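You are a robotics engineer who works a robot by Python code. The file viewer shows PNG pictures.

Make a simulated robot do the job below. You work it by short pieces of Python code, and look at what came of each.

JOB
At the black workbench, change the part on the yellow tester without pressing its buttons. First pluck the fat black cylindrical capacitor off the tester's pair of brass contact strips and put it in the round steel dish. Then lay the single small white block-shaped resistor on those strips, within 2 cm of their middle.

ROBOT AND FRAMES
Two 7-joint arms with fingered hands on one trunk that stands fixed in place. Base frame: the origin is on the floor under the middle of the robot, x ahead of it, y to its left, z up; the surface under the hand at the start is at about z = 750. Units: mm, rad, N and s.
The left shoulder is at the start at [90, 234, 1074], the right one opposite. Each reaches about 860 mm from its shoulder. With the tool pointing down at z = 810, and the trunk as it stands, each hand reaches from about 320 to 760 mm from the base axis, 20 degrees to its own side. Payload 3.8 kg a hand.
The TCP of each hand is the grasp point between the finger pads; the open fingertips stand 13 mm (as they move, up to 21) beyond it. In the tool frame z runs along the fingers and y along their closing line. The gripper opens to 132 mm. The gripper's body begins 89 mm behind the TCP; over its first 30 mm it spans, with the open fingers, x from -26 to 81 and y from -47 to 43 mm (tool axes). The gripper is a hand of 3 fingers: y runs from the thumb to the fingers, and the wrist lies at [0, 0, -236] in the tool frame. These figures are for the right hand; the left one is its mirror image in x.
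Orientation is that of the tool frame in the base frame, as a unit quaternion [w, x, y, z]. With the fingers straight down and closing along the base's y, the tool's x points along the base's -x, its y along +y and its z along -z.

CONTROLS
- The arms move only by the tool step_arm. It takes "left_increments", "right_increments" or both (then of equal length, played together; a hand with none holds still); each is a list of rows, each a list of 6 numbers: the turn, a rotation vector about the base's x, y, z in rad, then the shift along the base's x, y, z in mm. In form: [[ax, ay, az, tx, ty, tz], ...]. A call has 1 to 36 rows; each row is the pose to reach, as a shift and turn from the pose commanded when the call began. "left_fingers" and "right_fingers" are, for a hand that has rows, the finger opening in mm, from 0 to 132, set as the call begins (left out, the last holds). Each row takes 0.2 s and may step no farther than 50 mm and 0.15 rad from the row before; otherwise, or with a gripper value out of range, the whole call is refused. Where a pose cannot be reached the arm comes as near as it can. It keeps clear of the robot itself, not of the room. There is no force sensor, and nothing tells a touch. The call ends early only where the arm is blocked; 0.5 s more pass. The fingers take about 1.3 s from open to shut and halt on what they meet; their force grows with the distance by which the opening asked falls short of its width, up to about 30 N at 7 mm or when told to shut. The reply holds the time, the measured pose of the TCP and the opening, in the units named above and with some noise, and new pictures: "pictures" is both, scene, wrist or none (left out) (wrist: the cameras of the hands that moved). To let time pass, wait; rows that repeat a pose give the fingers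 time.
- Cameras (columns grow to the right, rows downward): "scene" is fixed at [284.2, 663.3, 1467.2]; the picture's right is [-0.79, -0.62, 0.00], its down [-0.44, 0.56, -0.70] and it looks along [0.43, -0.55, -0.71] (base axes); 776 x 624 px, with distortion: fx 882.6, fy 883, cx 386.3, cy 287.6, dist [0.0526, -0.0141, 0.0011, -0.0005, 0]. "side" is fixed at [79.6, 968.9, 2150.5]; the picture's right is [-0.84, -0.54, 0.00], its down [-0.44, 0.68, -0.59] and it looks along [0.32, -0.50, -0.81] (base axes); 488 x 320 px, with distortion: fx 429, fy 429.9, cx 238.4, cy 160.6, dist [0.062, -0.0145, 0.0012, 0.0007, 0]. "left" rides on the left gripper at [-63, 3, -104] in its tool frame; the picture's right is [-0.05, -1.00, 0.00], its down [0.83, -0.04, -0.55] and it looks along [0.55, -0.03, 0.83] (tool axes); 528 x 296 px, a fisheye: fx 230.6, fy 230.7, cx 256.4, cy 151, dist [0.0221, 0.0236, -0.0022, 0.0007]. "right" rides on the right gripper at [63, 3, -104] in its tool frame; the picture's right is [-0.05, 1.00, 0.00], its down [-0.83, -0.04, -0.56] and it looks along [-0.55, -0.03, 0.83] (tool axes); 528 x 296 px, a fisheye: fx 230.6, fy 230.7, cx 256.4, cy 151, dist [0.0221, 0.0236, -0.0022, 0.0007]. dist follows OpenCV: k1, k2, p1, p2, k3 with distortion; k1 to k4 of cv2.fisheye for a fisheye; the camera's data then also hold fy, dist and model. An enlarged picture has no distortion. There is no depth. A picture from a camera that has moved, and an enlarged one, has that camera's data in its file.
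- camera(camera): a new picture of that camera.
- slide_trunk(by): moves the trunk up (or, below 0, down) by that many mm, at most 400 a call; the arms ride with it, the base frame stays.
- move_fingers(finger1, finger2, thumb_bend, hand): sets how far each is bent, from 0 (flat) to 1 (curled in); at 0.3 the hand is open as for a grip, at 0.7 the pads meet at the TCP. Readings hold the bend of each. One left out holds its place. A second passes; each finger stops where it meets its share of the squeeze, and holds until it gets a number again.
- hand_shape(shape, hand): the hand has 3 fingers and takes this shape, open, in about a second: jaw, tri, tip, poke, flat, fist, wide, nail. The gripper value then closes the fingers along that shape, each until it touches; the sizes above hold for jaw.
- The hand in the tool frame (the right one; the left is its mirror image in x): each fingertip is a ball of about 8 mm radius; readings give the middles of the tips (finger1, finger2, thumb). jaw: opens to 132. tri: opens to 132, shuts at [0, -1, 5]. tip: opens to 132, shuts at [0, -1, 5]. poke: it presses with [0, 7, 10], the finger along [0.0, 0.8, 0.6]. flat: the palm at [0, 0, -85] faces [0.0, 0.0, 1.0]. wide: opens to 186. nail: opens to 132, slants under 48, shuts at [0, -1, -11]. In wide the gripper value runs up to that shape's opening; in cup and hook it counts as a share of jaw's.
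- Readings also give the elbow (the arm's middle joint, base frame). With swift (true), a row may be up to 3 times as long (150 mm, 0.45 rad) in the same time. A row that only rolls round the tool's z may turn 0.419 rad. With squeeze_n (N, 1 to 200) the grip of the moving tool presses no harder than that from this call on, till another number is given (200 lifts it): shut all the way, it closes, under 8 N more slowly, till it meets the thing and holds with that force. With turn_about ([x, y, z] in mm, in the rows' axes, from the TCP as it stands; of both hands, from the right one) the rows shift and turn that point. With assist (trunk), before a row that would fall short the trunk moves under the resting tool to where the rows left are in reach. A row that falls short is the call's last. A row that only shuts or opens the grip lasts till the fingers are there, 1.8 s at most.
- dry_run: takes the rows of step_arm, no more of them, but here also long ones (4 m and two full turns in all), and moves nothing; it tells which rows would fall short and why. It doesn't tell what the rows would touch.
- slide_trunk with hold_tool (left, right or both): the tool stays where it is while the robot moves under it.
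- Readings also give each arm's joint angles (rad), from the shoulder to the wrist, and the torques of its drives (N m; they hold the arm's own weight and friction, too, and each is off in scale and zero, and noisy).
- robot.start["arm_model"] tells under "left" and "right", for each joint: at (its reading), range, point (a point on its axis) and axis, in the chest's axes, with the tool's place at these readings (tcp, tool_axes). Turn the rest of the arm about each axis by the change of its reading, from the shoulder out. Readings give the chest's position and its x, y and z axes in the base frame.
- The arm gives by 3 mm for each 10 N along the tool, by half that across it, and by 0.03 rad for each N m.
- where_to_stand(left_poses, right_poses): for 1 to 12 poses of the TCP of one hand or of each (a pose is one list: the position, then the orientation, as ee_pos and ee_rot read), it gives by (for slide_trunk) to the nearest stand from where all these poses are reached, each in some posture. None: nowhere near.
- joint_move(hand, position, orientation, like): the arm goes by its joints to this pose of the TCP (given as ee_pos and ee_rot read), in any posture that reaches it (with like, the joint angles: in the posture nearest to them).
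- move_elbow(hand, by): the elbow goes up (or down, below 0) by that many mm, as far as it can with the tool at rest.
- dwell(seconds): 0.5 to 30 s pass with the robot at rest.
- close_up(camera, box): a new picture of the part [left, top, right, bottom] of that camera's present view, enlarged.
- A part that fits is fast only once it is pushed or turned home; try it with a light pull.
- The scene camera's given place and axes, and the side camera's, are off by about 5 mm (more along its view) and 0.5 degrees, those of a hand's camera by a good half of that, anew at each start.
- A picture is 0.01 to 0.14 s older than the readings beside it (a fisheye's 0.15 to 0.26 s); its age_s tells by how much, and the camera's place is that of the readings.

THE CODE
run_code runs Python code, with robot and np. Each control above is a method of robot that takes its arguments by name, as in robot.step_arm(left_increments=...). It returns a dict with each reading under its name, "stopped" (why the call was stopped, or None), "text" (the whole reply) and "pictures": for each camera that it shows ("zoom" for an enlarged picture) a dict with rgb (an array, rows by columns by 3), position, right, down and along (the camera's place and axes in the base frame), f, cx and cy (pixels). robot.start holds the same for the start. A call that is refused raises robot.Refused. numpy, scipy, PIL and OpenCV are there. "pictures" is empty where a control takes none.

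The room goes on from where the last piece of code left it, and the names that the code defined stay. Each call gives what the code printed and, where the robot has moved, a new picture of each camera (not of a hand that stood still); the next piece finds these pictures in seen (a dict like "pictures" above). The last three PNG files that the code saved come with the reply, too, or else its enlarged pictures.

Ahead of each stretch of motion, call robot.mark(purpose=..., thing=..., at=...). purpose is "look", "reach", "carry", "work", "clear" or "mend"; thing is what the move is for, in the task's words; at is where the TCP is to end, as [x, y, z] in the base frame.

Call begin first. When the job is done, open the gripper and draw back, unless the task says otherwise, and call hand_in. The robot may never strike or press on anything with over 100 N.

Request:
begin()

```text
The code runs in /workdir/runs/start0.
t: 0.0
left_ee_pos: [379.9, 349.2, 1079.9]
left_ee_rot: [0.0, 0.0, 1.0, 0.001]
left_gripper_width: 132.0
left_shape: jaw
left_bend: [0.3, 0.3, 0.3]
left_fingertips: [[-12.2, 73.9, 4.8], [12.1, 74.6, 5.3], [0.3, -75.2, 3.7]]
left_joint angles: [2.112, 1.782, -0.956, 1.962, -1.038, 2.011, -0.737]
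left_joint torques: [10.56, 1.6, 5.47, -1.88, -0.08, -0.02, 0.04]
left_elbow: [180.6, 526.5, 1177.4]
right_ee_pos: [436.6, -48.9, 1072.0]
right_ee_rot: [0.001, 0.0, 1.0, 0.0]
right_gripper_width: 131.9
right_shape: jaw
right_bend: [0.3, 0.3, 0.3]
right_fingertips: [[12.2, 73.9, 4.7], [-12.4, 74.1, 5.2], [-0.4, -75.6, 4.0]]
right_joint angles: [2.227, 0.822, -0.918, 1.688, 1.922, -2.011, -0.077]
right_joint torques: [13.15, 2.62, 4.59, -1.6, 0.08, 0.01, -0.11]
right_elbow: [386.6, -310.5, 1172.3]
trunk travel left (down, up): [-366.0, 116.0]
chest position: [44.0, -0.1, 1065.6]
chest axes: [[0.8857, 0.0, -0.4643], [0.0, 1.0, 0.0], [0.4643, 0.0, 0.8857]]
at 0 s; pictures: scene, right, left, side
```

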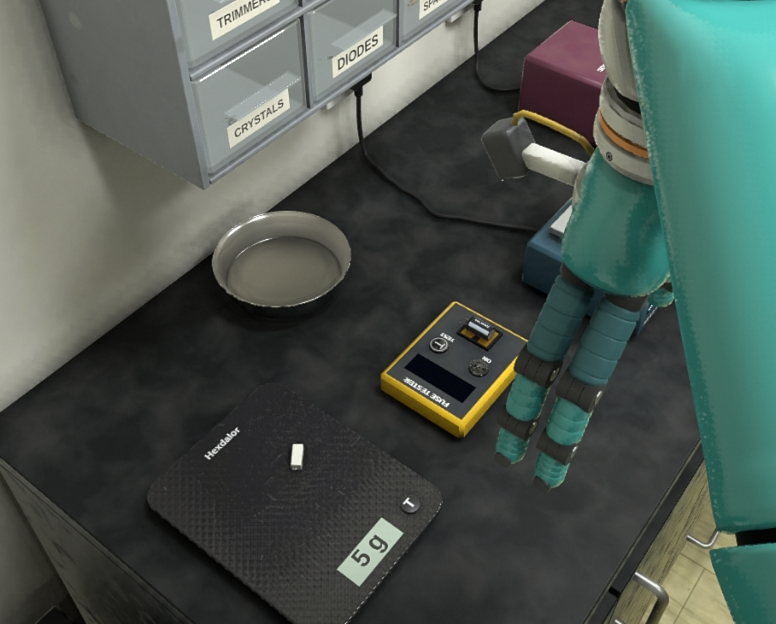

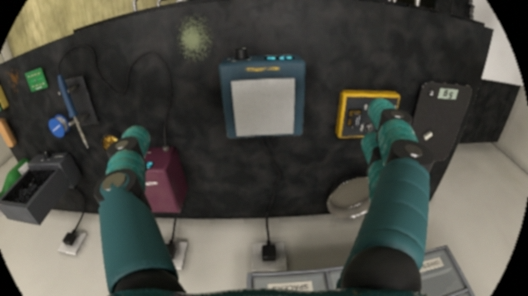

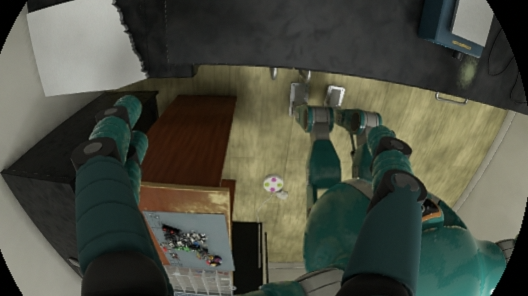

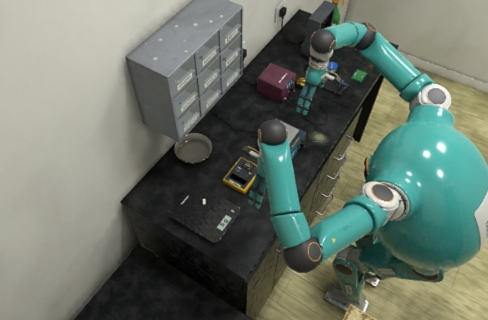

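```python
from PIL import Image
import cv2
print(robot.start.keys())
print(robot.start['arm_model'])
for k,v in robot.start['pictures'].items():
    print(k,{a:b for a,b in v.items() if a!='rgb'})
z1=robot.close_up(camera='scene',box=[420,290,540,386])
z2=robot.close_up(camera='scene',box=[240,410,360,506])
z3=robot.close_up(camera='right',box=[320,70,460,160])
for i,z in enumerate([z1,z2,z3]):
    p=z['pictures']['zoom']
    print({a:b for a,b in p.items() if a!='rgb'},p['rgb'].shape)
    Image.fromarray(p['rgb']).save(f'z{i}.png')
```

```text
dict_keys(['stopped', 'text', 't', 'left_ee_pos', 'left_ee_rot', 'left_gripper_width', 'left_shape', 'left_bend', 'left_fingertips', 'left_joint angles', 'left_joint torques', 'left_elbow', 'right_ee_pos', 'right_ee_rot', 'right_gripper_width', 'right_shape', 'right_bend', 'right_fingertips', 'right_joint angles', 'right_joint torques', 'right_elbow', 'trunk travel left (down, up)', 'chest position', 'chest axes', 'pictures', 'arm_model'])
{'left': {'at': [2.1122, 1.78285, -0.95609, 1.96175, -1.03795, 2.00992, -0.73653], 'range': [[-1.15192, 2.96706], [-0.40143, 2.56563], [-2.56563, 2.56563], [0.03491, 2.51327], [-2.86234, 2.86234], [-2.00713, 2.00713], [-3.00197, 3.00197]], 'point': [[20.0, 173.9, 0.0], [37.5, 233.8, 29.5], [44.8, 324.5, 62.2], [73.6, 526.3, 163.6], [112.7, 484.2, 245.1], [181.7, 348.5, 378.4], [207.3, 348.6, 329.7]], 'axis': [[0.0, -0.9553, -0.2955], [-0.5154, -0.2533, 0.8187], [-0.0753, -0.9383, -0.3377], [0.9133, 0.071, -0.401], [-0.3413, 0.6706, -0.6586], [0.6553, 0.6721, 0.3447], [-0.4648, -0.0009, 0.8854]], 'slides': [False, False, False, False, False, False, False], 'tcp': [291.6, 348.7, 169.2], 'tool_axes': [[-0.8854, -0.0006, -0.4648], [-0.0009, 1.0, 0.0006], [0.4648, 0.0009, -0.8854]]}, 'right': {'at':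 [2.22704, 0.82205, -0.91735, 1.68704, 1.92108, -2.0101, -0.0761], 'range': [[-1.15192, 2.96706], [-0.40143, 2.56563], [-2.56563, 2.56563], [0.03491, 2.51327], [-2.86234, 2.86234], [-2.00713, 2.00713], [-3.00197, 3.00197]], 'point': [[20.0, -173.9, 0.0], [36.2, -233.2, 31.4], [102.6, -264.2, 94.5], [255.9, -310.6, 256.2], [262.8, -231.1, 316.0], [235.2, -48.5, 398.6], [260.8, -48.5, 349.9]], 'axis': [[0.0, -0.9553, 0.2955], [0.6102, -0.2341, -0.7569], [0.6867, -0.3201, 0.6526], [-0.7247, -0.3722, 0.5799], [-0.1366, 0.9025, 0.4086], [0.8831, -0.076, 0.463], [0.4644, 0.0, -0.8856]], 'slides': [False, False, False, False, False, False, False], 'tcp': [345.0, -48.5, 189.3], 'tool_axes': [[-0.8856, -0.0001, -0.4644], [-0.0001, 1.0, 0.0], [0.4644, 0.0, -0.8856]]}}
scene {'position': array([ 284.2,  663.3, 1467.2]), 'right': array([-0.7867, -0.6173,  0.    ]), 'down': array([-0.4389,  0.5593, -0.7032]), 'along': array([ 0.4341, -0.5532, -0.7109]), 'f': 882.6, 'cx': 386.3, 'cy': 287.6, 'fy': 883.0, 'dist': array([ 0.0526, -0.0141,  0.0011, -0.0005,  0.    ]), 'model': 'radial', 'age_s': 0.059}
right {'position': array([ 373.5,  -46.4, 1175.8]), 'right': array([ 5.190e-02,  9.987e-01, -6.000e-04]), 'down': array([ 0.8303, -0.0428,  0.5556]), 'along': array([ 0.5549, -0.0293, -0.8314]), 'f': 230.6, 'cx': 256.4, 'cy': 151.0, 'fy': 230.7, 'dist': array([ 0.0221,  0.0236, -0.0022,  0.0007]), 'model': 'fisheye', 'age_s': 0.181}
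left {'position': array([ 443.3,  352. , 1183.5]), 'right': array([ 0.0512, -0.9987, -0.0025]), 'down': array([-0.8307, -0.044 ,  0.555 ]), 'along': array([-0.5545, -0.0264, -0.8319]), 'f': 230.6, 'cx': 256.4, 'cy': 151.0, 'fy': 230.7, 'dist': array([ 0.0221,  0.0236, -0.0022,  0.0007]), 'model': 'fisheye', 'age_s': 0.172}
side {'position': array([  79.6,  968.9, 2150.5]), 'right': array([-0.841 , -0.5411,  0.    ]), 'down': array([-0.4362,  0.678 , -0.5917]), 'along': array([ 0.3201, -0.4976, -0.8062]), 'f': 429.0, 'cx': 238.4, 'cy': 160.6, 'fy': 429.9, 'dist': array([ 0.062 , -0.0145,  0.0012,  0.0007,  0.    ]), 'model': 'radial', 'age_s': 0.069}
{'position': array([ 284.2,  663.3, 1467.2]), 'right': array([-0.7867, -0.6173,  0.    ]), 'down': array([-0.4389,  0.5593, -0.7032]), 'along': array([ 0.4341, -0.5532, -0.7109]), 'f': 5715.6, 'cx': -218.1, 'cy': -11.7, 'age_s': 0.059} (628, 776, 3)
{'position': array([ 284.2,  663.3, 1467.2]), 'right': array([-0.7867, -0.6173,  0.    ]), 'down': array([-0.4389,  0.5593, -0.7032]), 'along': array([ 0.4341, -0.5532, -0.7109]), 'f': 5723.7, 'cx': 945.6, 'cy': -786.3, 'age_s': 0.059} (628, 776, 3)
{'position': array([ 373.5,  -46.4, 1175.8]), 'right': array([ 5.190e-02,  9.987e-01, -6.000e-04]), 'down': array([ 0.8303, -0.0428,  0.5556]), 'along': array([ 0.5549, -0.0293, -0.8314]), 'f': 565.4, 'cx': -159.9, 'cy': 386.1, 'age_s': 0.181} (528, 528, 3)
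at 0 s; pictures: z0.png, z1.png, z2.png
```

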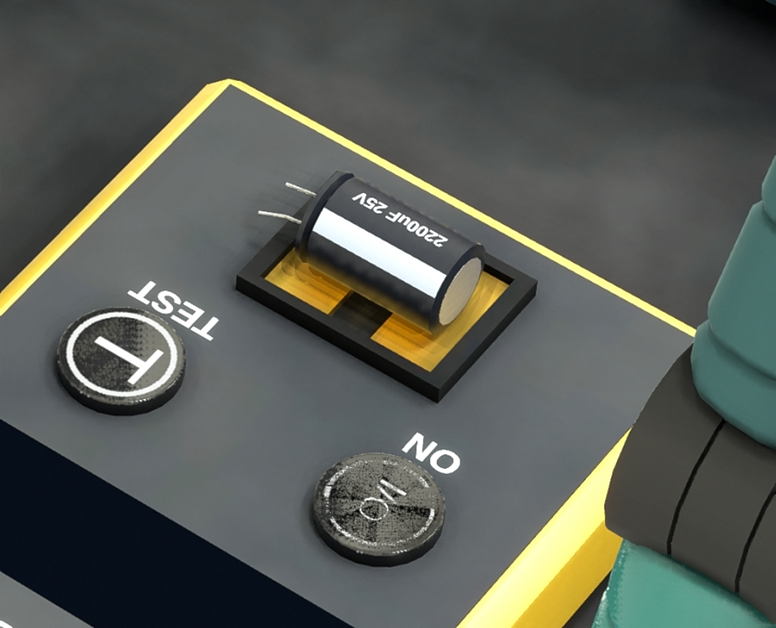

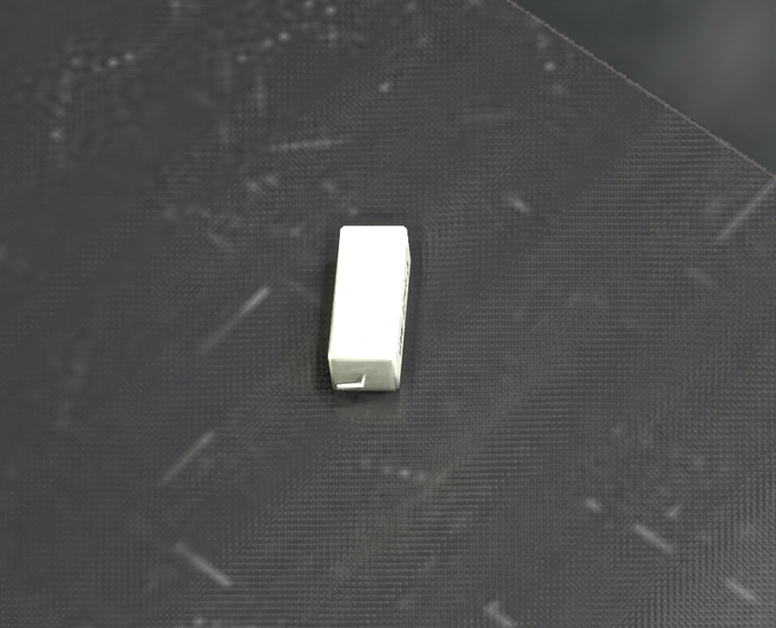

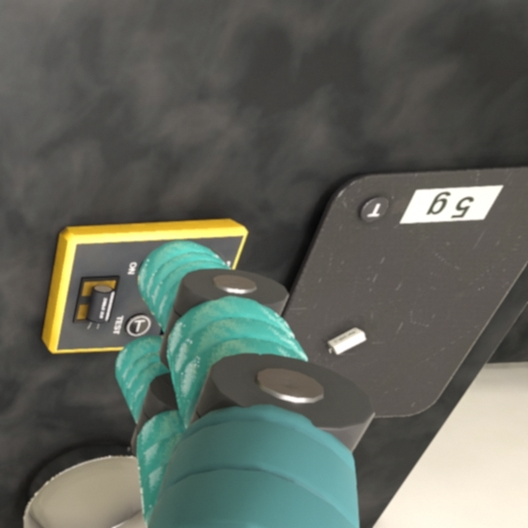

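```python
Z={}
Z['s_cap']=z1['pictures']['zoom'];Z['s_res']=z2['pictures']['zoom'];Z['r_all']=z3['pictures']['zoom']
def zoom(name,cam,box):
    z=robot.close_up(camera=cam,box=box)
    p=z['pictures']['zoom']; Z[name]=p
    Image.fromarray(p['rgb']).save(f'{name}.png')
    print(name,{a:b for a,b in p.items() if a!='rgb'},p['rgb'].shape)
    return p
zoom('r_cap','right',[330,85,385,140])
zoom('r_res','right',[400,105,455,160])
zoom('d_all','side',[165,125,275,245])
```

```text
r_cap {'position': array([ 373.5,  -46.4, 1175.8]), 'right': array([ 5.190e-02,  9.987e-01, -6.000e-04]), 'down': array([ 0.8303, -0.0428,  0.5556]), 'along': array([ 0.5549, -0.0293, -0.8314]), 'f': 1733.9, 'cx': -571.9, 'cy': 588.7, 'age_s': 0.181} (528, 528, 3)
r_res {'position': array([ 373.5,  -46.4, 1175.8]), 'right': array([ 5.190e-02,  9.987e-01, -6.000e-04]), 'down': array([ 0.8303, -0.0428,  0.5556]), 'along': array([ 0.5549, -0.0293, -0.8314]), 'f': 1249.8, 'cx': -884.6, 'cy': 395.8, 'age_s': 0.181} (528, 528, 3)
d_all {'position': array([  79.6,  968.9, 2150.5]), 'right': array([-0.841 , -0.5411,  0.    ]), 'down': array([-0.4362,  0.678 , -0.5917]), 'along': array([ 0.3201, -0.4976, -0.8062]), 'f': 1152.4, 'cx': 293.3, 'cy': 95.4, 'age_s': 0.069} (321, 488, 3)
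at 0 s; pictures: r_cap.png, r_res.png, d_all.png
```

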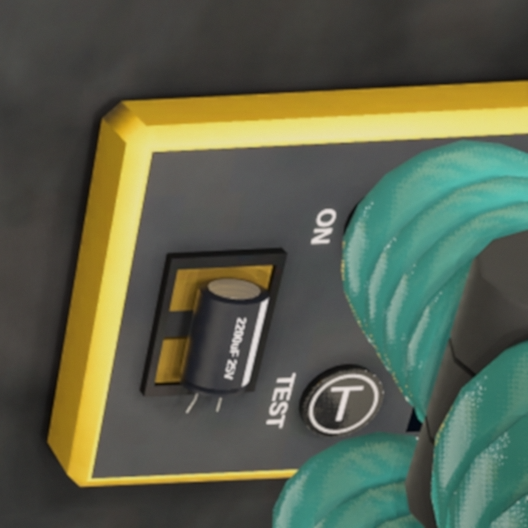

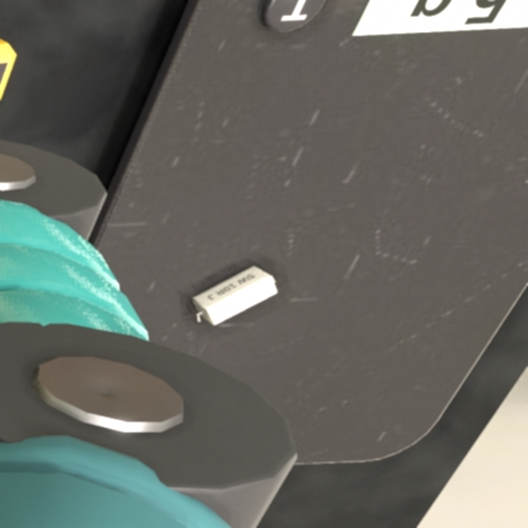

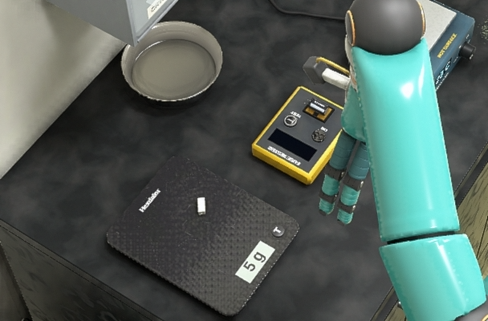

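```python
def ray(p,uv):
    u,v=uv
    if 'model' in p and p.get('model')=='fisheye':
        K=np.array([[p['f'],0,p['cx']],[0,p['fy'],p['cy']],[0,0,1]])
        x,y=cv2.fisheye.undistortPoints(np.array([[[u,v]]],float),K,np.array(p['dist']))[0,0]
    elif p.get('model')=='radial':
        K=np.array([[p['f'],0,p['cx']],[0,p['fy'],p['cy']],[0,0,1]])
        x,y=cv2.undistortPoints(np.array([[[u,v]]],float),K,np.array(p['dist']))[0,0]
    else:
        x=(u-p['cx'])/p['f'];y=(v-p['cy'])/p['f']
    d=np.array(p['right'])*x+np.array(p['down'])*y+np.array(p['along'])
    return np.array(p['position'],float),d/np.linalg.norm(d)
def tri(*obs):
    A=np.zeros((3,3));b=np.zeros(3);R=[]
    for p,uv in obs:
        o,d=ray(p,uv);M=np.eye(3)-np.outer(d,d);A+=M;b+=M@o;R.append((o,M))
    X=np.linalg.solve(A,b)
    return X.round(1),[round(float(np.linalg.norm(M@(X-o))),1) for o,M in R]
def onz(p,uv,z):
    o,d=ray(p,uv);return (o+d*(z-o[2])/d[2]).round(1)
def proj(p,X):
    X=np.array(X,float)-p['position']
    c=np.array([X@p['right'],X@p['down'],X@p['along']])
    if p.get('model')=='fisheye':
        r=np.hypot(c[0],c[1]);th=np.arctan2(r,c[2]);k=p['dist']
        td=th*(1+k[0]*th**2+k[1]*th**4+k[2]*th**6+k[3]*th**8)
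        return np.array([p['cx']+p['f']*td*c[0]/r,p['cy']+p['fy']*td*c[1]/r])
    if p.get('model')=='radial':
        K=np.array([[p['f'],0,p['cx']],[0,p['fy'],p['cy']],[0,0,1]])
        return cv2.projectPoints(c[None],np.zeros(3),np.zeros(3),K,np.array(p['dist']))[0][0,0]
    return np.array([p['cx']+p['f']*c[0]/c[2],p['cy']+p['f']*c[1]/c[2]])
S=Z['s_cap'];R=Z['r_cap']
print('front',tri((S,(440,389)),(R,(287,250))))
print('right',tri((S,(537,283)),(R,(168,254))))
print('T',tri((S,(121,354)),(R,(345,403))))
print('capend',tri((S,(461,291)),(R,(235,289))))
print('grey corner',tri((S,(231,84)),(R,(90,478))))
print('lead1',tri((S,(286,184)),(R,(187,412))))
print('lead2',tri((S,(259,212)),(R,(218,411))))
S2=Z['s_res'];R2=Z['r_res']
for a,b in [((341,226),(213,324)),((407,226),(203,308)),((396,362),(268,275)),((329,358),(277,291))]:
    print('res',tri((S2,a),(R2,b)))
print(tri((S2,(368,293)),(R2,(241,299)),(Z['d_all'],(201,205))))
zoom('s_dish','scene',[195,190,370,330])
zoom('s_tester','scene',[360,285,560,446])
zoom('s_scale','scene',[130,370,450,624])
```

```text
front (array([552.5, 147.6, 793.6]), [8.2, 8.2])
right (array([552.4, 119.8, 793.4]), [8.4, 8.4])
T (array([595.6, 172. , 792.3]), [8.6, 8.6])
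capend (array([558.5, 134.1, 800.4]), [7.9, 7.9])
grey corner (array([616.1, 112.6, 790.1]), [9.0, 9.0])
lead1 (array([593.4, 130.6, 797.3]), [8.6, 8.6])
lead2 (array([593.4, 138.2, 797.4]), [8.5, 8.5])
res (array([636.2, 346. , 780.6]), [8.3, 8.3])
res (array([629.2, 339.8, 780.1]), [8.2, 8.2])
res (array([615.9, 357.3, 779.8]), [7.6, 7.6])
res (array([622.9, 363.1, 780.5]), [8.0, 8.0])
(array([626.7, 351.2, 781.1]), [7.0, 9.2, 2.3])
s_dish {'position': array([ 284.2,  663.3, 1467.2]), 'right': array([-0.7867, -0.6173,  0.    ]), 'down': array([-0.4389,  0.5593, -0.7032]), 'along': array([ 0.4341, -0.5532, -0.7109]), 'f': 3925.9, 'cx': 848.3, 'cy': 436.8, 'age_s': 0.059} (628, 776, 3)
s_tester {'position': array([ 284.2,  663.3, 1467.2]), 'right': array([-0.7867, -0.6173,  0.    ]), 'down': array([-0.4389,  0.5593, -0.7032]), 'along': array([ 0.4341, -0.5532, -0.7109]), 'f': 3428.4, 'cx': 102.2, 'cy': 12.6, 'age_s': 0.059} (628, 776, 3)
s_scale {'position': array([ 284.2,  663.3, 1467.2]), 'right': array([-0.7867, -0.6173,  0.    ]), 'down': array([-0.4389,  0.5593, -0.7032]), 'along': array([ 0.4341, -0.5532, -0.7109]), 'f': 2149.9, 'cx': 620.9, 'cy': -185.4, 'age_s': 0.059} (628, 776, 3)
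at 0 s; pictures: s_dish.png, s_tester.png, s_scale.png
```

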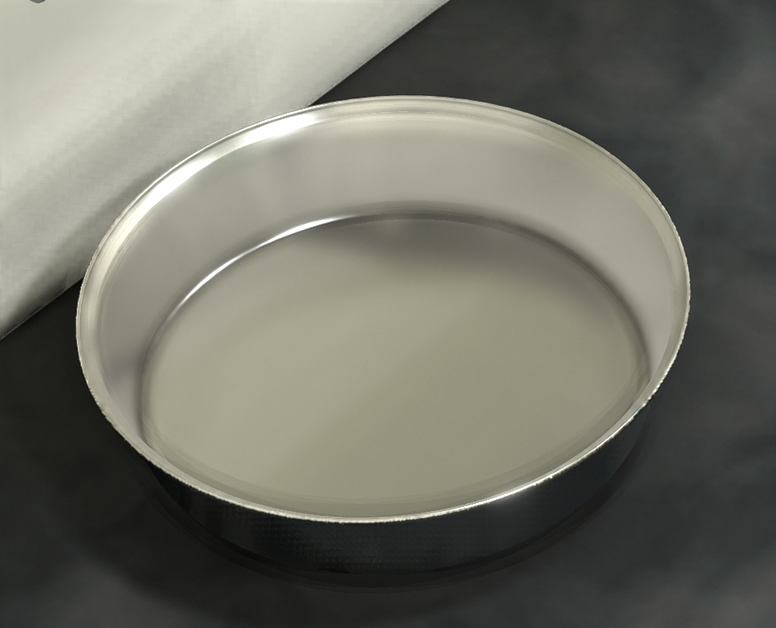

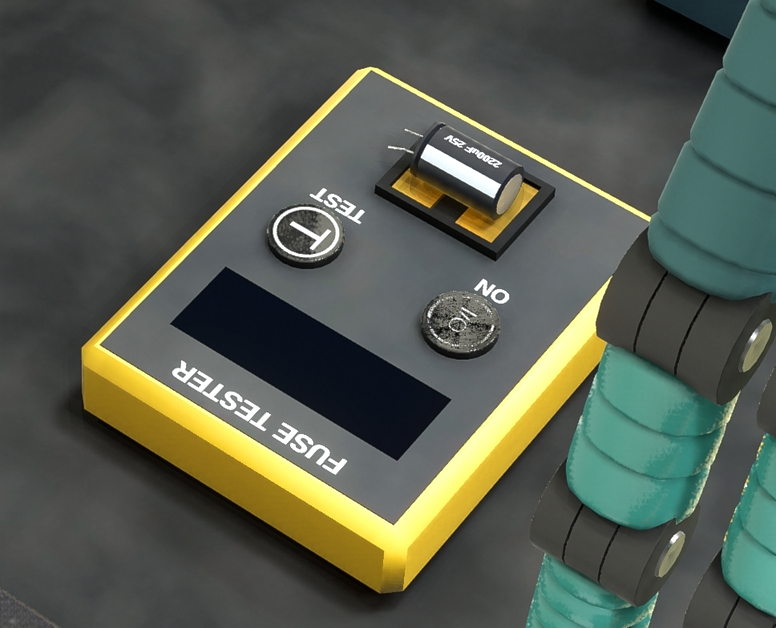

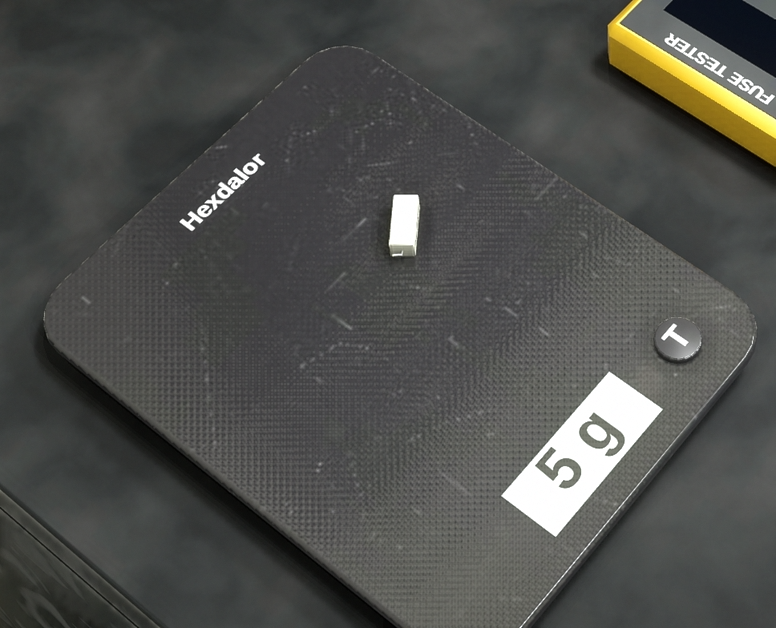

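```python
P0=robot.start['pictures']
print('cab front-left-bottom',tri((P0['scene'],(204,189)),(P0['side'],(177,140))))
print('cab back-left-bottom',tri((P0['scene'],(78,119)),(P0['side'],(143,123))))
for z in (750,780,785,790):print('dish rim ctr',z,onz(Z['s_dish'],(383,308),z), onz(Z['d_all'],(171,60),z))
zoom('s_tips','scene',[470,380,610,500])
zoom('d_cab','side',[110,0,290,180])
zoom('r_cab','right',[230,150,450,296])
```

```text
cab front-left-bottom (array([764.3, 298.4, 996.3]), [1.2, 1.2])
cab back-left-bottom (array([ 895.1,  316.9, 1020.8]), [1.8, 1.8])
dish rim ctr 750 [849.1 143.6 750. ] [830.9 149.6 750. ]
dish rim ctr 780 [825.4 165.4 780. ] [814.8 167.1 780. ]
dish rim ctr 785 [821.5 169.  785. ] [812.2 170.1 785. ]
dish rim ctr 790 [817.6 172.6 790. ] [809.5 173.  790. ]
s_tips {'position': array([ 284.2,  663.3, 1467.2]), 'right': array([-0.7867, -0.6173,  0.    ]), 'down': array([-0.4389,  0.5593, -0.7032]), 'along': array([ 0.4341, -0.5532, -0.7109]), 'f': 4642.4, 'cx': -417.7, 'cy': -483.8, 'age_s': 0.059} (628, 776, 3)
d_cab {'position': array([  79.6,  968.9, 2150.5]), 'right': array([-0.841 , -0.5411,  0.    ]), 'down': array([-0.4362,  0.678 , -0.5917]), 'along': array([ 0.3201, -0.4976, -0.8062]), 'f': 771.7, 'cx': 312.4, 'cy': 286.2, 'age_s': 0.069} (321, 488, 3)
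r_cab {'position': array([ 373.5,  -46.4, 1175.8]), 'right': array([ 5.190e-02,  9.987e-01, -6.000e-04]), 'down': array([ 0.8303, -0.0428,  0.5556]), 'along': array([ 0.5549, -0.0293, -0.8314]), 'f': 380.4, 'cx': 49.6, 'cy': 85.8, 'age_s': 0.181} (528, 528, 3)
at 0 s; pictures: s_tips.png, d_cab.png, r_cab.png
```

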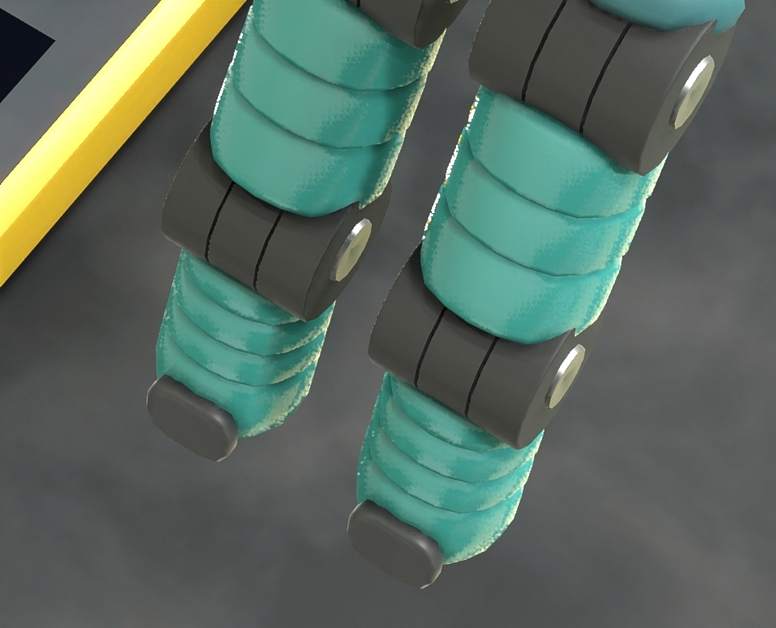

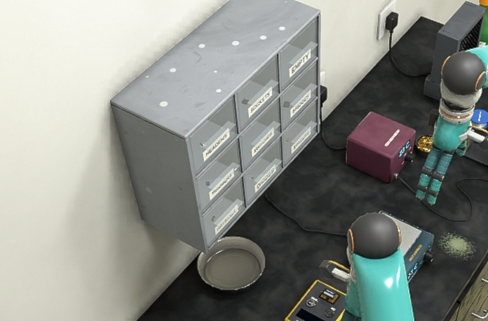

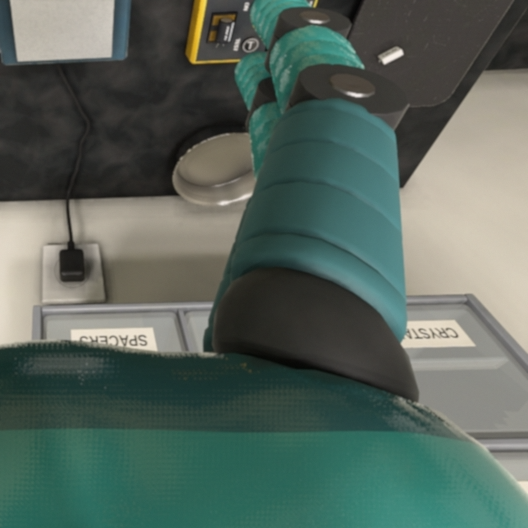

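```python
from scipy.spatial.transform import Rotation as Rot
def Rq(q): return Rot.from_quat([q[1],q[2],q[3],q[0]])
def qR(R):
    x,y,z,w=R.as_quat(); return [w,x,y,z]
def tips(r,h='left'):
    return Rq(r[h+'_ee_rot']).apply(np.array(r[h+'_fingertips']))+np.array(r[h+'_ee_pos'])
st=robot.start
def draw(p,pts,name,rad=8,scale=1):
    im=np.ascontiguousarray(p['rgb']).copy()
    if scale!=1: im=cv2.resize(im,None,fx=scale,fy=scale,interpolation=cv2.INTER_CUBIC)
    for X in pts:
        uv=proj(p,X);d=np.linalg.norm(np.array(X)-p['position'])
        c=tuple(int(round((a+0.5)*scale-0.5)) for a in uv)
        cv2.circle(im,c,max(1,int(rad*p['f']/d*scale)),(255,0,0),1);cv2.circle(im,c,2,(255,0,0),-1)
    Image.fromarray(im).save(name)
print(tips(st))
draw(Z['s_tips'],tips(st),'a.png')
p=zoom('d_hands','side',[235,80,335,220])
draw(p,list(tips(st))+list(tips(st,'right')),'b.png',scale=2)
draw(P0['right'],list(tips(st,'right')),'c.png',scale=2)
```

```text
[[ 392.1         423.10945219 1075.24780945]
 [ 367.8         423.81045079 1074.74921045]
 [ 379.6         274.00755039 1076.04960755]]
d_hands {'position': array([  79.6,  968.9, 2150.5]), 'right': array([-0.841 , -0.5411,  0.    ]), 'down': array([-0.4362,  0.678 , -0.5917]), 'along': array([ 0.3201, -0.4976, -0.8062]), 'f': 987.4, 'cx': 137.0, 'cy': 184.7, 'age_s': 0.069} (321, 488, 3)
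at 0 s; pictures: d_hands.png, b.png, c.png
```

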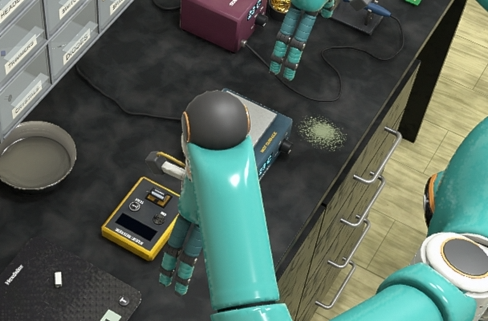

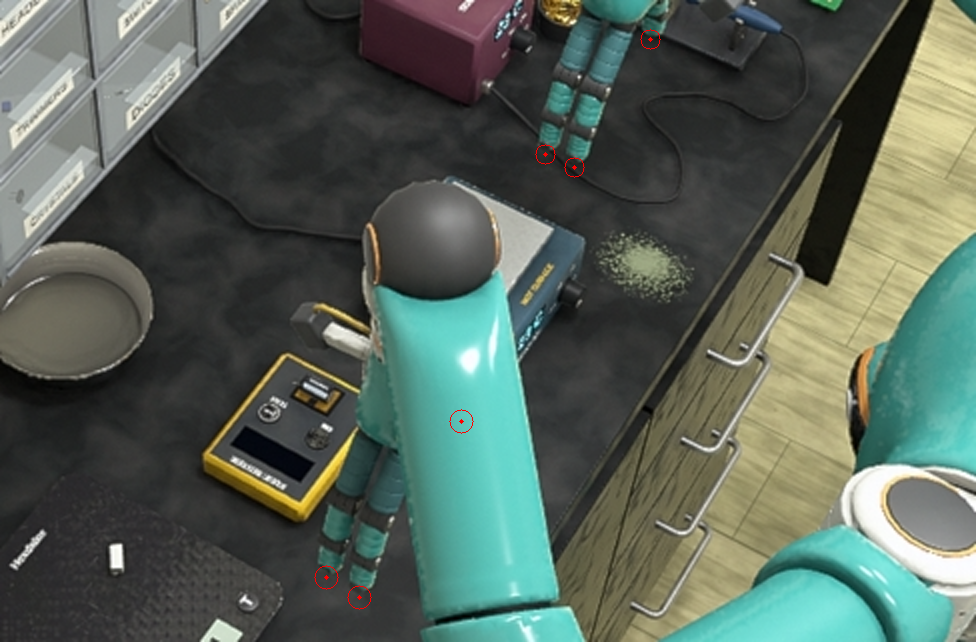

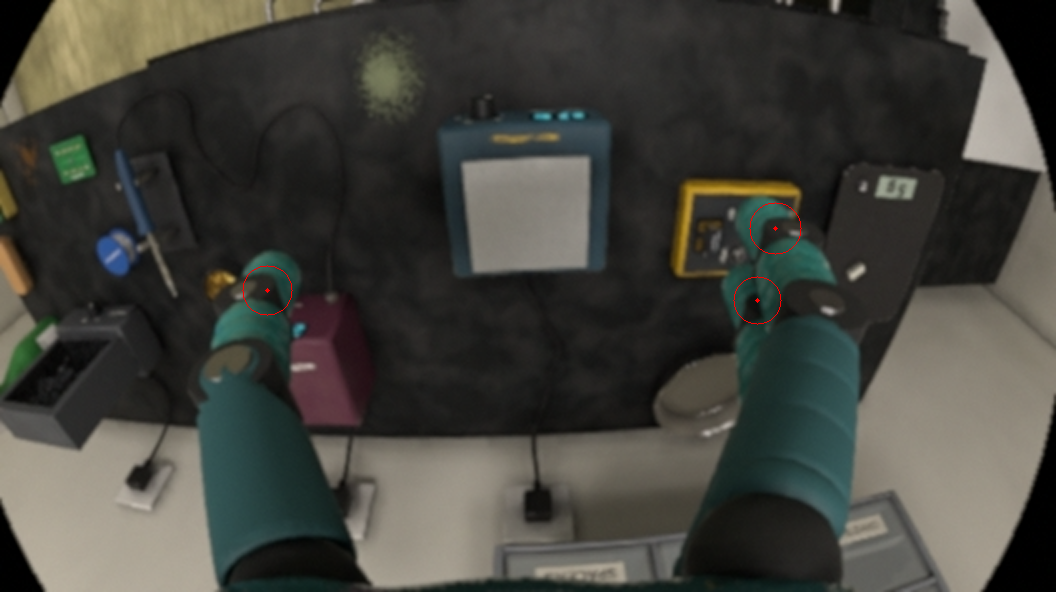

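View /workdir/runs/start0/a.png

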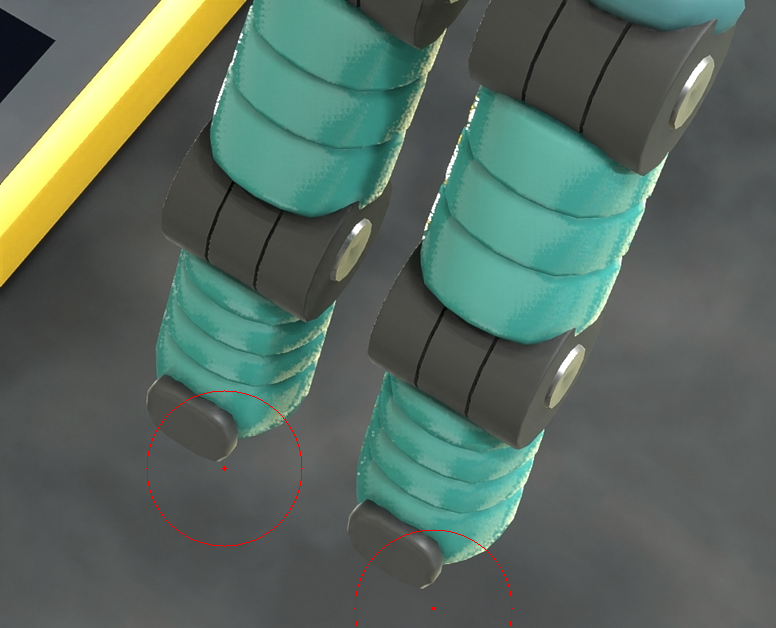

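```python
from scipy.optimize import least_squares
Z['s0']=P0['scene'];Z['d0']=P0['side'];Z['r0']=P0['right'];Z['l0']=P0['left']
def camof(n): return n[0]
def corr(p,n,c):
    # c: 6 numbers in the camera's own axes (rot, shift)
    B=np.array([p['right'],p['down'],p['along']]).T
    u,s,vt=np.linalg.svd(B);B=u@vt
    B2=B@Rot.from_rotvec(c[:3]).as_matrix()
    q=dict(p);q['right'],q['down'],q['along']=B2.T;q['position']=np.array(p['position'])+B@c[3:]
    return q
OBS={
'fr_front':[('s_cap',(440,389)),('r_cap',(287,250))],
'fr_right':[('s_cap',(537,283)),('r_cap',(168,254))],
'T':[('s_cap',(121,354)),('r_cap',(345,403)),('d_all',(291,120))],
'capend':[('s_cap',(461,291)),('r_cap',(235,289))],
'grey_back':[('s_cap',(231,84)),('r_cap',(90,478))],
'lead1':[('s_cap',(286,184)),('r_cap',(187,412))],
'lead2':[('s_cap',(259,212)),('r_cap',(218,411))],
'res1':[('s_res',(341,226)),('r_res',(213,324))],
'res2':[('s_res',(407,226)),('r_res',(203,308))],
'res3':[('s_res',(396,362)),('r_res',(268,275))],
'res4':[('s_res',(329,358)),('r_res',(277,291))],
'scT':[('s_scale',(678,337)),('r_all',(375,209)),('d_all',(279,231))],
'dp1':[('s_scale',(609,372)),('r_all',(400,223)),('d_all',(262,241))],
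'dp2':[('s_scale',(662,408)),('r_all',(416,189)),('d_all',(276,250))],
'dp3':[('s_scale',(556,536)),('r_all',(503,185)),('d_all',(249,284))],
'dp4':[('s_scale',(501,495)),('r_all',(485,219)),('d_all',(235,274))],
'cab':[('s0',(204,189)),('d_cab',(205,252)),('r_cab',(473,295))],
}
tl=tips(st);tr=tips(st,'right')
KNOWN=[(tl[0],'s_tips',(235,362),1.5),(tl[1],'s_tips',(439,487),1.5),
       (tl[0],'d_hands',(165,280),2.5),(tl[1],'d_hands',(181.5,289),2.5),(tr[0],'d_hands',(275,69),2.5),(tr[1],'d_hands',(289,76),2.5)]
CAMS=['s','d','r','l']
PRI={'s':[.0087]*3+[5,5,8],'d':[.0087]*3+[5,5,8],'r':[.005]*3+[3,3,3],'l':[.005]*3+[3,3,3]}
SIG={'s':0.0005,'d':0.0012,'r':0.0015,'l':0.002}
def bundle(extra=None,verbose=True):
    names=list(OBS)
    X0=np.array([tri(*[(Z[n],uv) for n,uv in OBS[k]])[0] for k in names])
    def unpack(x): return {c:x[6*i:6*i+6] for i,c in enumerate(CAMS)},dict(zip(names,x[24:].reshape(-1,3)))
    def f(x):
        C,X=unpack(x);r=[];cache={}
        def cam(n):
            if n not in cache: cache[n]=corr(Z[n],n,C[camof(n)])
            return cache[n]
        for c in CAMS:r+=list(C[c]/np.array(PRI[c]))
        for k in names:
            for n,uv in OBS[k]:
                r+=list((proj(cam(n),X[k])-uv)/Z[n]['f']/SIG[camof(n)])
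        for Xk,n,uv,s in KNOWN:
            r+=list((proj(cam(n),Xk)-uv)/Z[n]['f']*np.linalg.norm(Xk-Z[n]['position'])/s)
        if extra:r+=list(extra(C,X))
        return np.array(r)
    x0=np.r_[np.zeros(24),X0.ravel()]
    sol=least_squares(f,x0,x_scale=np.r_[np.tile([.001]*3+[1]*3,4),np.ones(X0.size)],loss='soft_l1',f_scale=2)
    C,X=unpack(sol.x)
    sd=np.sqrt(np.diag(np.linalg.inv(sol.jac.T@sol.jac)))[24:].reshape(-1,3)
    if verbose:
        print('cost',sol.cost)
        for c in CAMS:print(c,np.degrees(C[c][:3]).round(2),C[c][3:].round(1))
        for k,s in zip(names,sd):print(k,X[k].round(1),s.round(1),[(proj(corr(Z[n],n,C[camof(n)]),X[k])-uv).round(0).tolist() for n,uv in OBS[k]])
    return C,X
C,X=bundle()
def cz(n): return corr(Z[n],n,C[camof(n)])
```

```text
cost 44.8670082857089
s [-0.89  0.16  0.21] [-1.8  3.7  0.6]
d [-0.4  -0.16 -0.12] [0.3 2.4 3.9]
r [-0.11  0.05  0.09] [-2.2  2.5 -2. ]
l [ 0. -0.  0.] [-0.  0. -0.]
fr_front [553.6 153.5 779.4] [2.4 2.8 4.4] [[1.0, 1.0], [0.0, 1.0]]
fr_right [553.8 125.  778.4] [2.4 2.9 4.5] [[1.0, 1.0], [0.0, 2.0]]
T [597.1 178.  779.3] [2.5 2.8 4.5] [[0.0, 0.0], [0.0, 0.0], [0.0, -0.0]]
capend [559.7 139.6 786. ] [2.4 2.8 4.4] [[-1.0, -1.0], [-0.0, -1.0]]
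grey_back [618.3 117.1 775.6] [2.8 3.  4.7] [[-0.0, -0.0], [0.0, -0.0]]
lead1 [595.2 135.7 783.2] [2.6 2.9 4.5] [[-0.0, -0.0], [0.0, -0.0]]
lead2 [595.1 143.5 783.5] [2.6 2.9 4.5] [[-0.0, -0.0], [0.0, -1.0]]
res1 [637.2 354.  771.5] [2.7 2.5 4.6] [[0.0, 0.0], [-0.0, 1.0]]
res2 [630.1 347.8 770.8] [2.6 2.5 4.6] [[0.0, 0.0], [-0.0, 0.0]]
res3 [616.5 365.7 770.6] [2.6 2.5 4.6] [[-1.0, -1.0], [0.0, -1.0]]
res4 [623.7 371.4 771.6] [2.6 2.5 4.6] [[0.0, 0.0], [-0.0, 1.0]]
scT [516.8 333.7 766.2] [2.1 2.4 4.3] [[0.0, 0.0], [-0.0, -0.0], [-1.0, -0.0]]
dp1 [528.9 359.2 763.8] [2.2 2.4 4.4] [[-0.0, -0.0], [-0.0, -0.0], [-1.0, 0.0]]
dp2 [504.9 358.8 763.7] [2.1 2.4 4.4] [[0.0, 0.0], [0.0, 0.0], [-1.0, -1.0]]
dp3 [504.9 419.3 763.7] [2.1 2.3 4.5] [[-0.0, -0.0], [-0.0, -0.0], [1.0, -0.0]]
dp4 [529.  419.6 764.6] [2.2 2.4 4.5] [[-0.0, -0.0], [-0.0, -0.0], [0.0, 1.0]]
cab [744.5 317.  998.4] [2.7 2.6 3.5] [[-0.0, 0.0], [0.0, 1.0], [-0.0, 0.0]]
at 0 s; pictures: none, as the robot has not moved
```

```python
rim_s=[(77,320),(110,222),(200,145),(310,106),(410,96),(520,112),(620,168),(675,232),(690,295),(660,385),(560,475),(450,512),(350,522),(250,508),(150,462),(95,395)]
rim_d=[(122,66),(170,21),(222,57),(172,102),(135,90),(208,89),(207,31)]
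rim_r=[(173,178),(186,199),(215,206),(195,150)]
def circ_res(x):
    r=[]
    for n,L,w in (('s_dish',rim_s,1),('d_all',rim_d,.5),('r_cab',rim_r[:3],.3)):
        p=cz(n)
        for uv in L:
            o,d=ray(p,uv);Q=o+d*(x[2]-o[2])/d[2]
            r.append(w*(np.hypot(*(Q[:2]-x[:2]))-x[3]))
    return r
s=least_squares(circ_res,[800,180,785,67]);print(s.x.round(1),np.round(s.fun,1))
bot=[(142,385),(185,300),(260,243),(350,216),(450,216),(550,250),(620,305),(648,365)]
for z in (750,753,756):
    Q=np.array([onz(cz('s_dish'),uv,z) for uv in bot])
    s2=least_squares(lambda x:np.hypot(*(Q[:,:2]-x[:2]).T)-x[2],[800,180,50]);print(z,s2.x.round(1),s2.fun.round(1))
print('wall line',[onz(cz('s0'),uv,750) for uv in [(0,412),(200,262),(450,70)]])
print('cab edge',[onz(cz('s0'),uv,998) for uv in [(204,189),(310,115),(460,13),(78,119)]])
print('hotplate',[onz(cz('s0'),uv,750) for uv in [(523,278),(640,335)]],onz(cz('s0'),(527,245),795))
zoom('s_cab','scene',[170,0,420,200])
def Rtool(yaw=0,tilt=0):
    # fingers down, turned by yaw about z, then leaning forward (fingers toward +x) by tilt
    return Rot.from_euler('y',-tilt,degrees=True)*Rot.from_euler('z',yaw,degrees=True)*Rq([0,0,1,0])
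print(Rtool(0,30).as_matrix().round(2))
```

```text
[801.1 188.8 789.7  75.2] [-0.5  0.7  1.1  0.3  0.  -0.1 -1.4 -0.1  0.4  0.3  0.7 -0.4 -0.3 -0.4
 -0.1 -0.8 -0.5 -0.3 -0.5  1.2  0.1  1.3 -0.8  0.9  0.1 -0.3]
750 [808.2 183.   64.5] [-0.8 -0.1  1.2  0.8 -0.4 -1.7 -0.2  1.2]
753 [806.  185.   64.2] [-0.8 -0.1  1.1  0.8 -0.3 -1.7 -0.2  1.2]
756 [803.8 187.1  64. ] [-0.8 -0.1  1.2  0.8 -0.4 -1.7 -0.2  1.2]
wall line [array([900.1, 490.5, 750. ]), array([899.2, 225. , 750. ]), array([ 901.8, -279.3,  750. ])]
cab edge [array([744.9, 316.7, 998. ]), array([744.8, 185.9, 998. ]), array([740.4, -44.5, 998. ]), array([902.2, 317.5, 998. ])]
hotplate [array([592.,  19., 750.]), array([449.4,  15.5, 750. ])] [596.   13.7 795. ]
s_cab {'position': array([ 284.2,  663.3, 1467.2]), 'right': array([-0.7867, -0.6173,  0.    ]), 'down': array([-0.4389,  0.5593, -0.7032]), 'along': array([ 0.4341, -0.5532, -0.7109]), 'f': 2749.3, 'cx': 671.0, 'cy': 895.8, 'age_s': 0.059} (628, 776, 3)
[[-0.87  0.    0.5 ]
 [ 0.    1.    0.  ]
 [-0.5   0.   -0.87]]
at 0 s; pictures: s_cab.png
```

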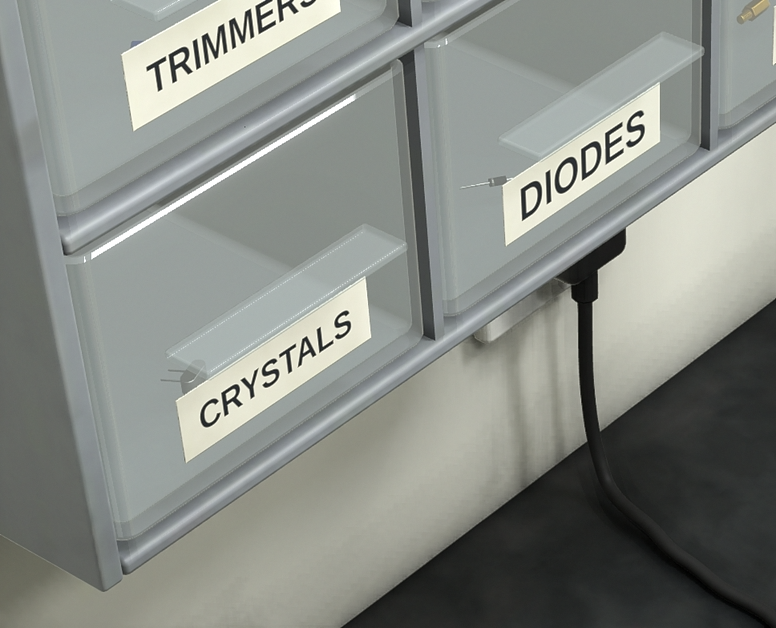

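```python
cmdP=np.array(st['left_ee_pos'],float);cmdR=Rq(st['left_ee_rot'])
def rows_to(poses,P=None,R=None):
    P=cmdP if P is None else P;R=cmdR if R is None else R
    return [list((r*R.inv()).as_rotvec())+list(np.array(p,float)-P) for p,r in poses]
way=[([573,140,860],Rtool()),([573,140,778],Rtool()),([573,140,830],Rtool()),([720,180,815],Rtool(0,32)),([790,189,765],Rtool(0,32)),([700,200,820],Rtool(0,30)),([627,360,820],Rtool(-52.5)),([627,360,760],Rtool(-52.5)),([627,360,830],Rtool(-52.5)),([573,140,830],Rtool()),([573,140,778],Rtool())]
r=robot.dry_run(left_increments=rows_to(way))
print(r['text'])
```

```text
every row is in reach
left fingertips at the last pose, as now bent (base frame): [[585.0, 214.0, 772.0], [561.0, 214.0, 772.0], [573.0, 65.0, 774.0]]
at 0 s; pictures: scene, side
```

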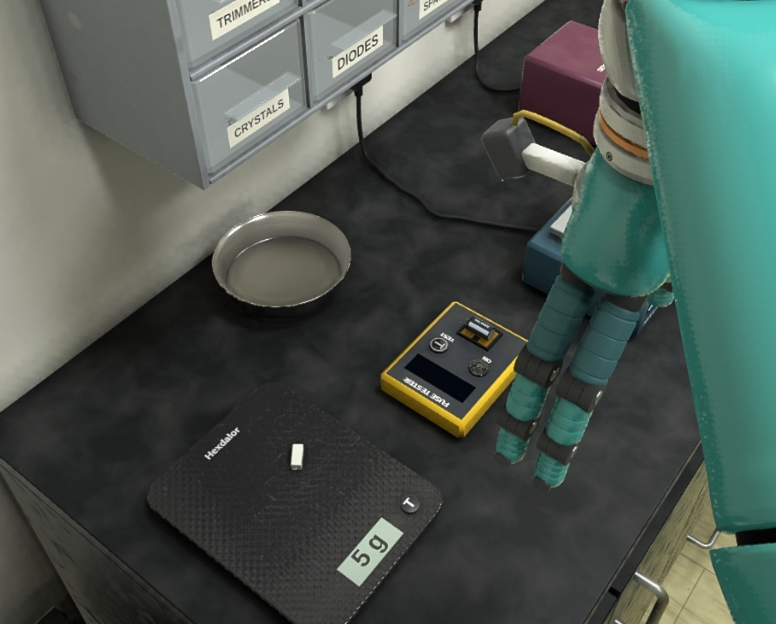

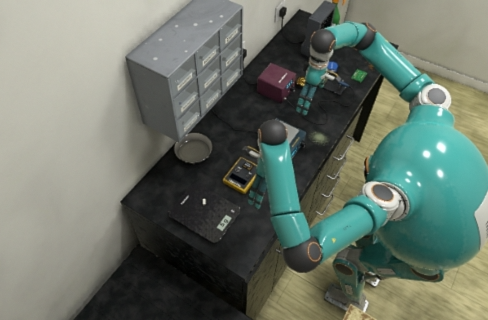

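```python
from scipy.spatial.transform import Slerp
from scipy.interpolate import PchipInterpolator
def path(way,vmax=38,wmax=0.11,nmin=2,P=None,R=None):
    """smooth rows through waypoints, easing in and out"""
    P=cmdP if P is None else P;R=cmdR if R is None else R
    Q=np.array([np.zeros(6)]+rows_to(way,P,R))
    d=np.diff(Q,axis=0)
    c=np.maximum(np.linalg.norm(d[:,3:],axis=1)/vmax,np.linalg.norm(d[:,:3],axis=1)/wmax)
    s=np.r_[0,np.cumsum(np.maximum(c,1e-3))]
    f=PchipInterpolator(s,Q) if len(Q)>2 else (lambda t: np.outer(np.atleast_1d(t)/s[-1],Q[-1]))
    n=max(nmin,int(np.ceil(s[-1]+1.5)))
    tt=np.linspace(0,n,200*n+1);ra=min(1.5,n/2)
    v=np.minimum(1,np.minimum(tt,n-tt)/ra);u=np.cumsum(v);u=u/u[-1]*s[-1]
    rows=f(u[200::200]);rows[-1]=Q[-1]
    return [list(map(float,r)) for r in rows]
def show(r):
    for k in ['stopped','t','left_ee_pos','left_ee_rot','left_gripper_width','left_bend','left_fingertips','left_joint angles','left_joint torques','left_elbow','chest position']:
        print(k,r.get(k))
def go(way,fingers=None,vmax=38,wmax=0.11,nmin=2,**kw):
    global cmdP,cmdR,last
    rows=path(way,vmax,wmax,nmin)
    if fingers is not None: kw['left_fingers']=fingers
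    r=robot.step_arm(left_increments=rows,**kw)
    cmdP=np.array(way[-1][0],float);cmdR=way[-1][1];last=r
    print(len(rows),'rows');show(r)
    return r
robot.mark(purpose='reach',thing='fat black cylindrical capacitor',at=[573,140,778])
r=robot.hand_shape(shape='nail',hand='left');show(r)
r=go([([573,140,845],Rtool())],fingers=30)
print(tips(r))
```

```text
stopped None
t 0.9
left_ee_pos [379.9, 349.2, 1079.9]
left_ee_rot [0.0, 0.0, 1.0, 0.001]
left_gripper_width 132.0
left_bend [0.3, 0.3, 0.3]
left_fingertips [[-12.2, 73.9, 4.8], [12.1, 74.6, 5.3], [0.3, -75.2, 3.7]]
left_joint angles [2.112, 1.782, -0.956, 1.962, -1.038, 2.011, -0.737]
left_joint torques [10.37, 1.54, 5.56, -1.88, -0.07, -0.02, 0.04]
left_elbow [180.6, 526.5, 1177.4]
chest position [44.0, -0.1, 1065.6]
12 rows
stopped None
t 3.8
left_ee_pos [575.9, 140.6, 842.2]
left_ee_rot [0.0, 0.0, 1.0, 0.001]
left_gripper_width 30.8
left_bend [0.66, 0.66, 0.5]
left_fingertips [[-12.1, 23.4, -11.5], [12.0, 22.9, -10.7], [0.1, -22.9, -12.6]]
left_joint angles [1.874, 0.937, -1.227, 1.496, -1.567, 1.588, -0.595]
left_joint torques [23.6, 4.73, 7.08, 0.47, -0.18, -0.09, 0.1]
left_elbow [382.8, 370.1, 1071.4]
chest position [43.0, 0.7, 1066.9]
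[[588.         163.97695322 853.74677695]
 [563.9        163.47855422 852.94577855]
 [575.8        117.67484583 854.75417485]]
at 4 s; pictures: scene, left, side
```

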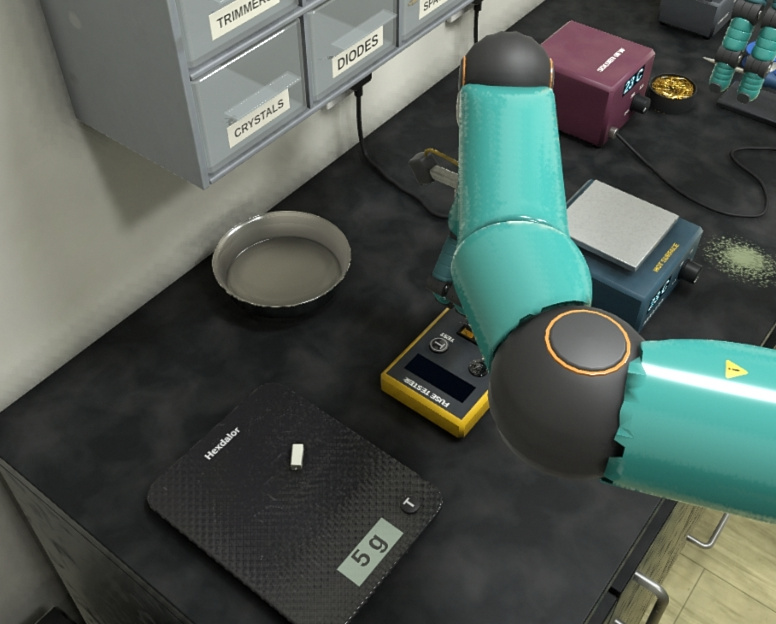

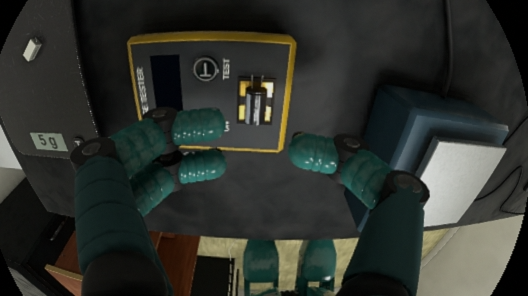

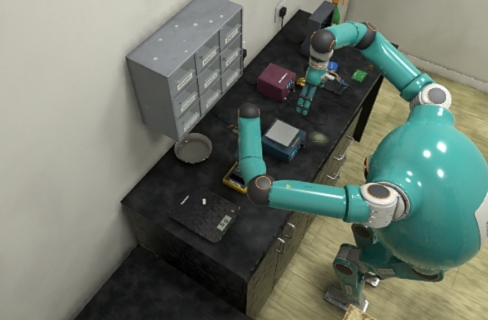

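```python
r=robot.camera(camera='left');print(r['text'])
Z['l1']=r['pictures']['left']
print({a:b for a,b in Z['l1'].items() if a!='rgb'})
zoom('l1_cap','left',[212,55,302,145])
zoom('l1_tips','left',[130,30,380,240])
zoom('l1_res','left',[5,20,95,165])
```

```text
taken
{'position': array([639.4, 142.8, 945.9]), 'right': array([ 5.150e-02, -9.986e-01, -4.000e-04]), 'down': array([-0.8295, -0.0431,  0.5569]), 'along': array([-0.5561, -0.0284, -0.8306]), 'f': 230.6, 'cx': 256.4, 'cy': 151.0, 'fy': 230.7, 'dist': array([ 0.0221,  0.0236, -0.0022,  0.0007]), 'model': 'fisheye', 'age_s': 0.181}
l1_cap {'position': array([639.4, 142.8, 945.9]), 'right': array([ 5.150e-02, -9.986e-01, -4.000e-04]), 'down': array([-0.8295, -0.0431,  0.5569]), 'along': array([-0.5561, -0.0284, -0.8306]), 'f': 1259.4, 'cx': 260.1, 'cy': 560.9, 'age_s': 0.181} (528, 528, 3)
l1_tips {'position': array([639.4, 142.8, 945.9]), 'right': array([ 5.150e-02, -9.986e-01, -4.000e-04]), 'down': array([-0.8295, -0.0431,  0.5569]), 'along': array([-0.5561, -0.0284, -0.8306]), 'f': 402.1, 'cx': 267.4, 'cy': 301.9, 'age_s': 0.181} (528, 528, 3)
l1_res {'position': array([639.4, 142.8, 945.9]), 'right': array([ 5.150e-02, -9.986e-01, -4.000e-04]), 'down': array([-0.8295, -0.0431,  0.5569]), 'along': array([-0.5561, -0.0284, -0.8306]), 'f': 235.8, 'cx': 505.5, 'cy': 505.5, 'age_s': 0.181} (528, 528, 3)
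at 4 s; pictures: l1_cap.png, l1_tips.png, l1_res.png
```

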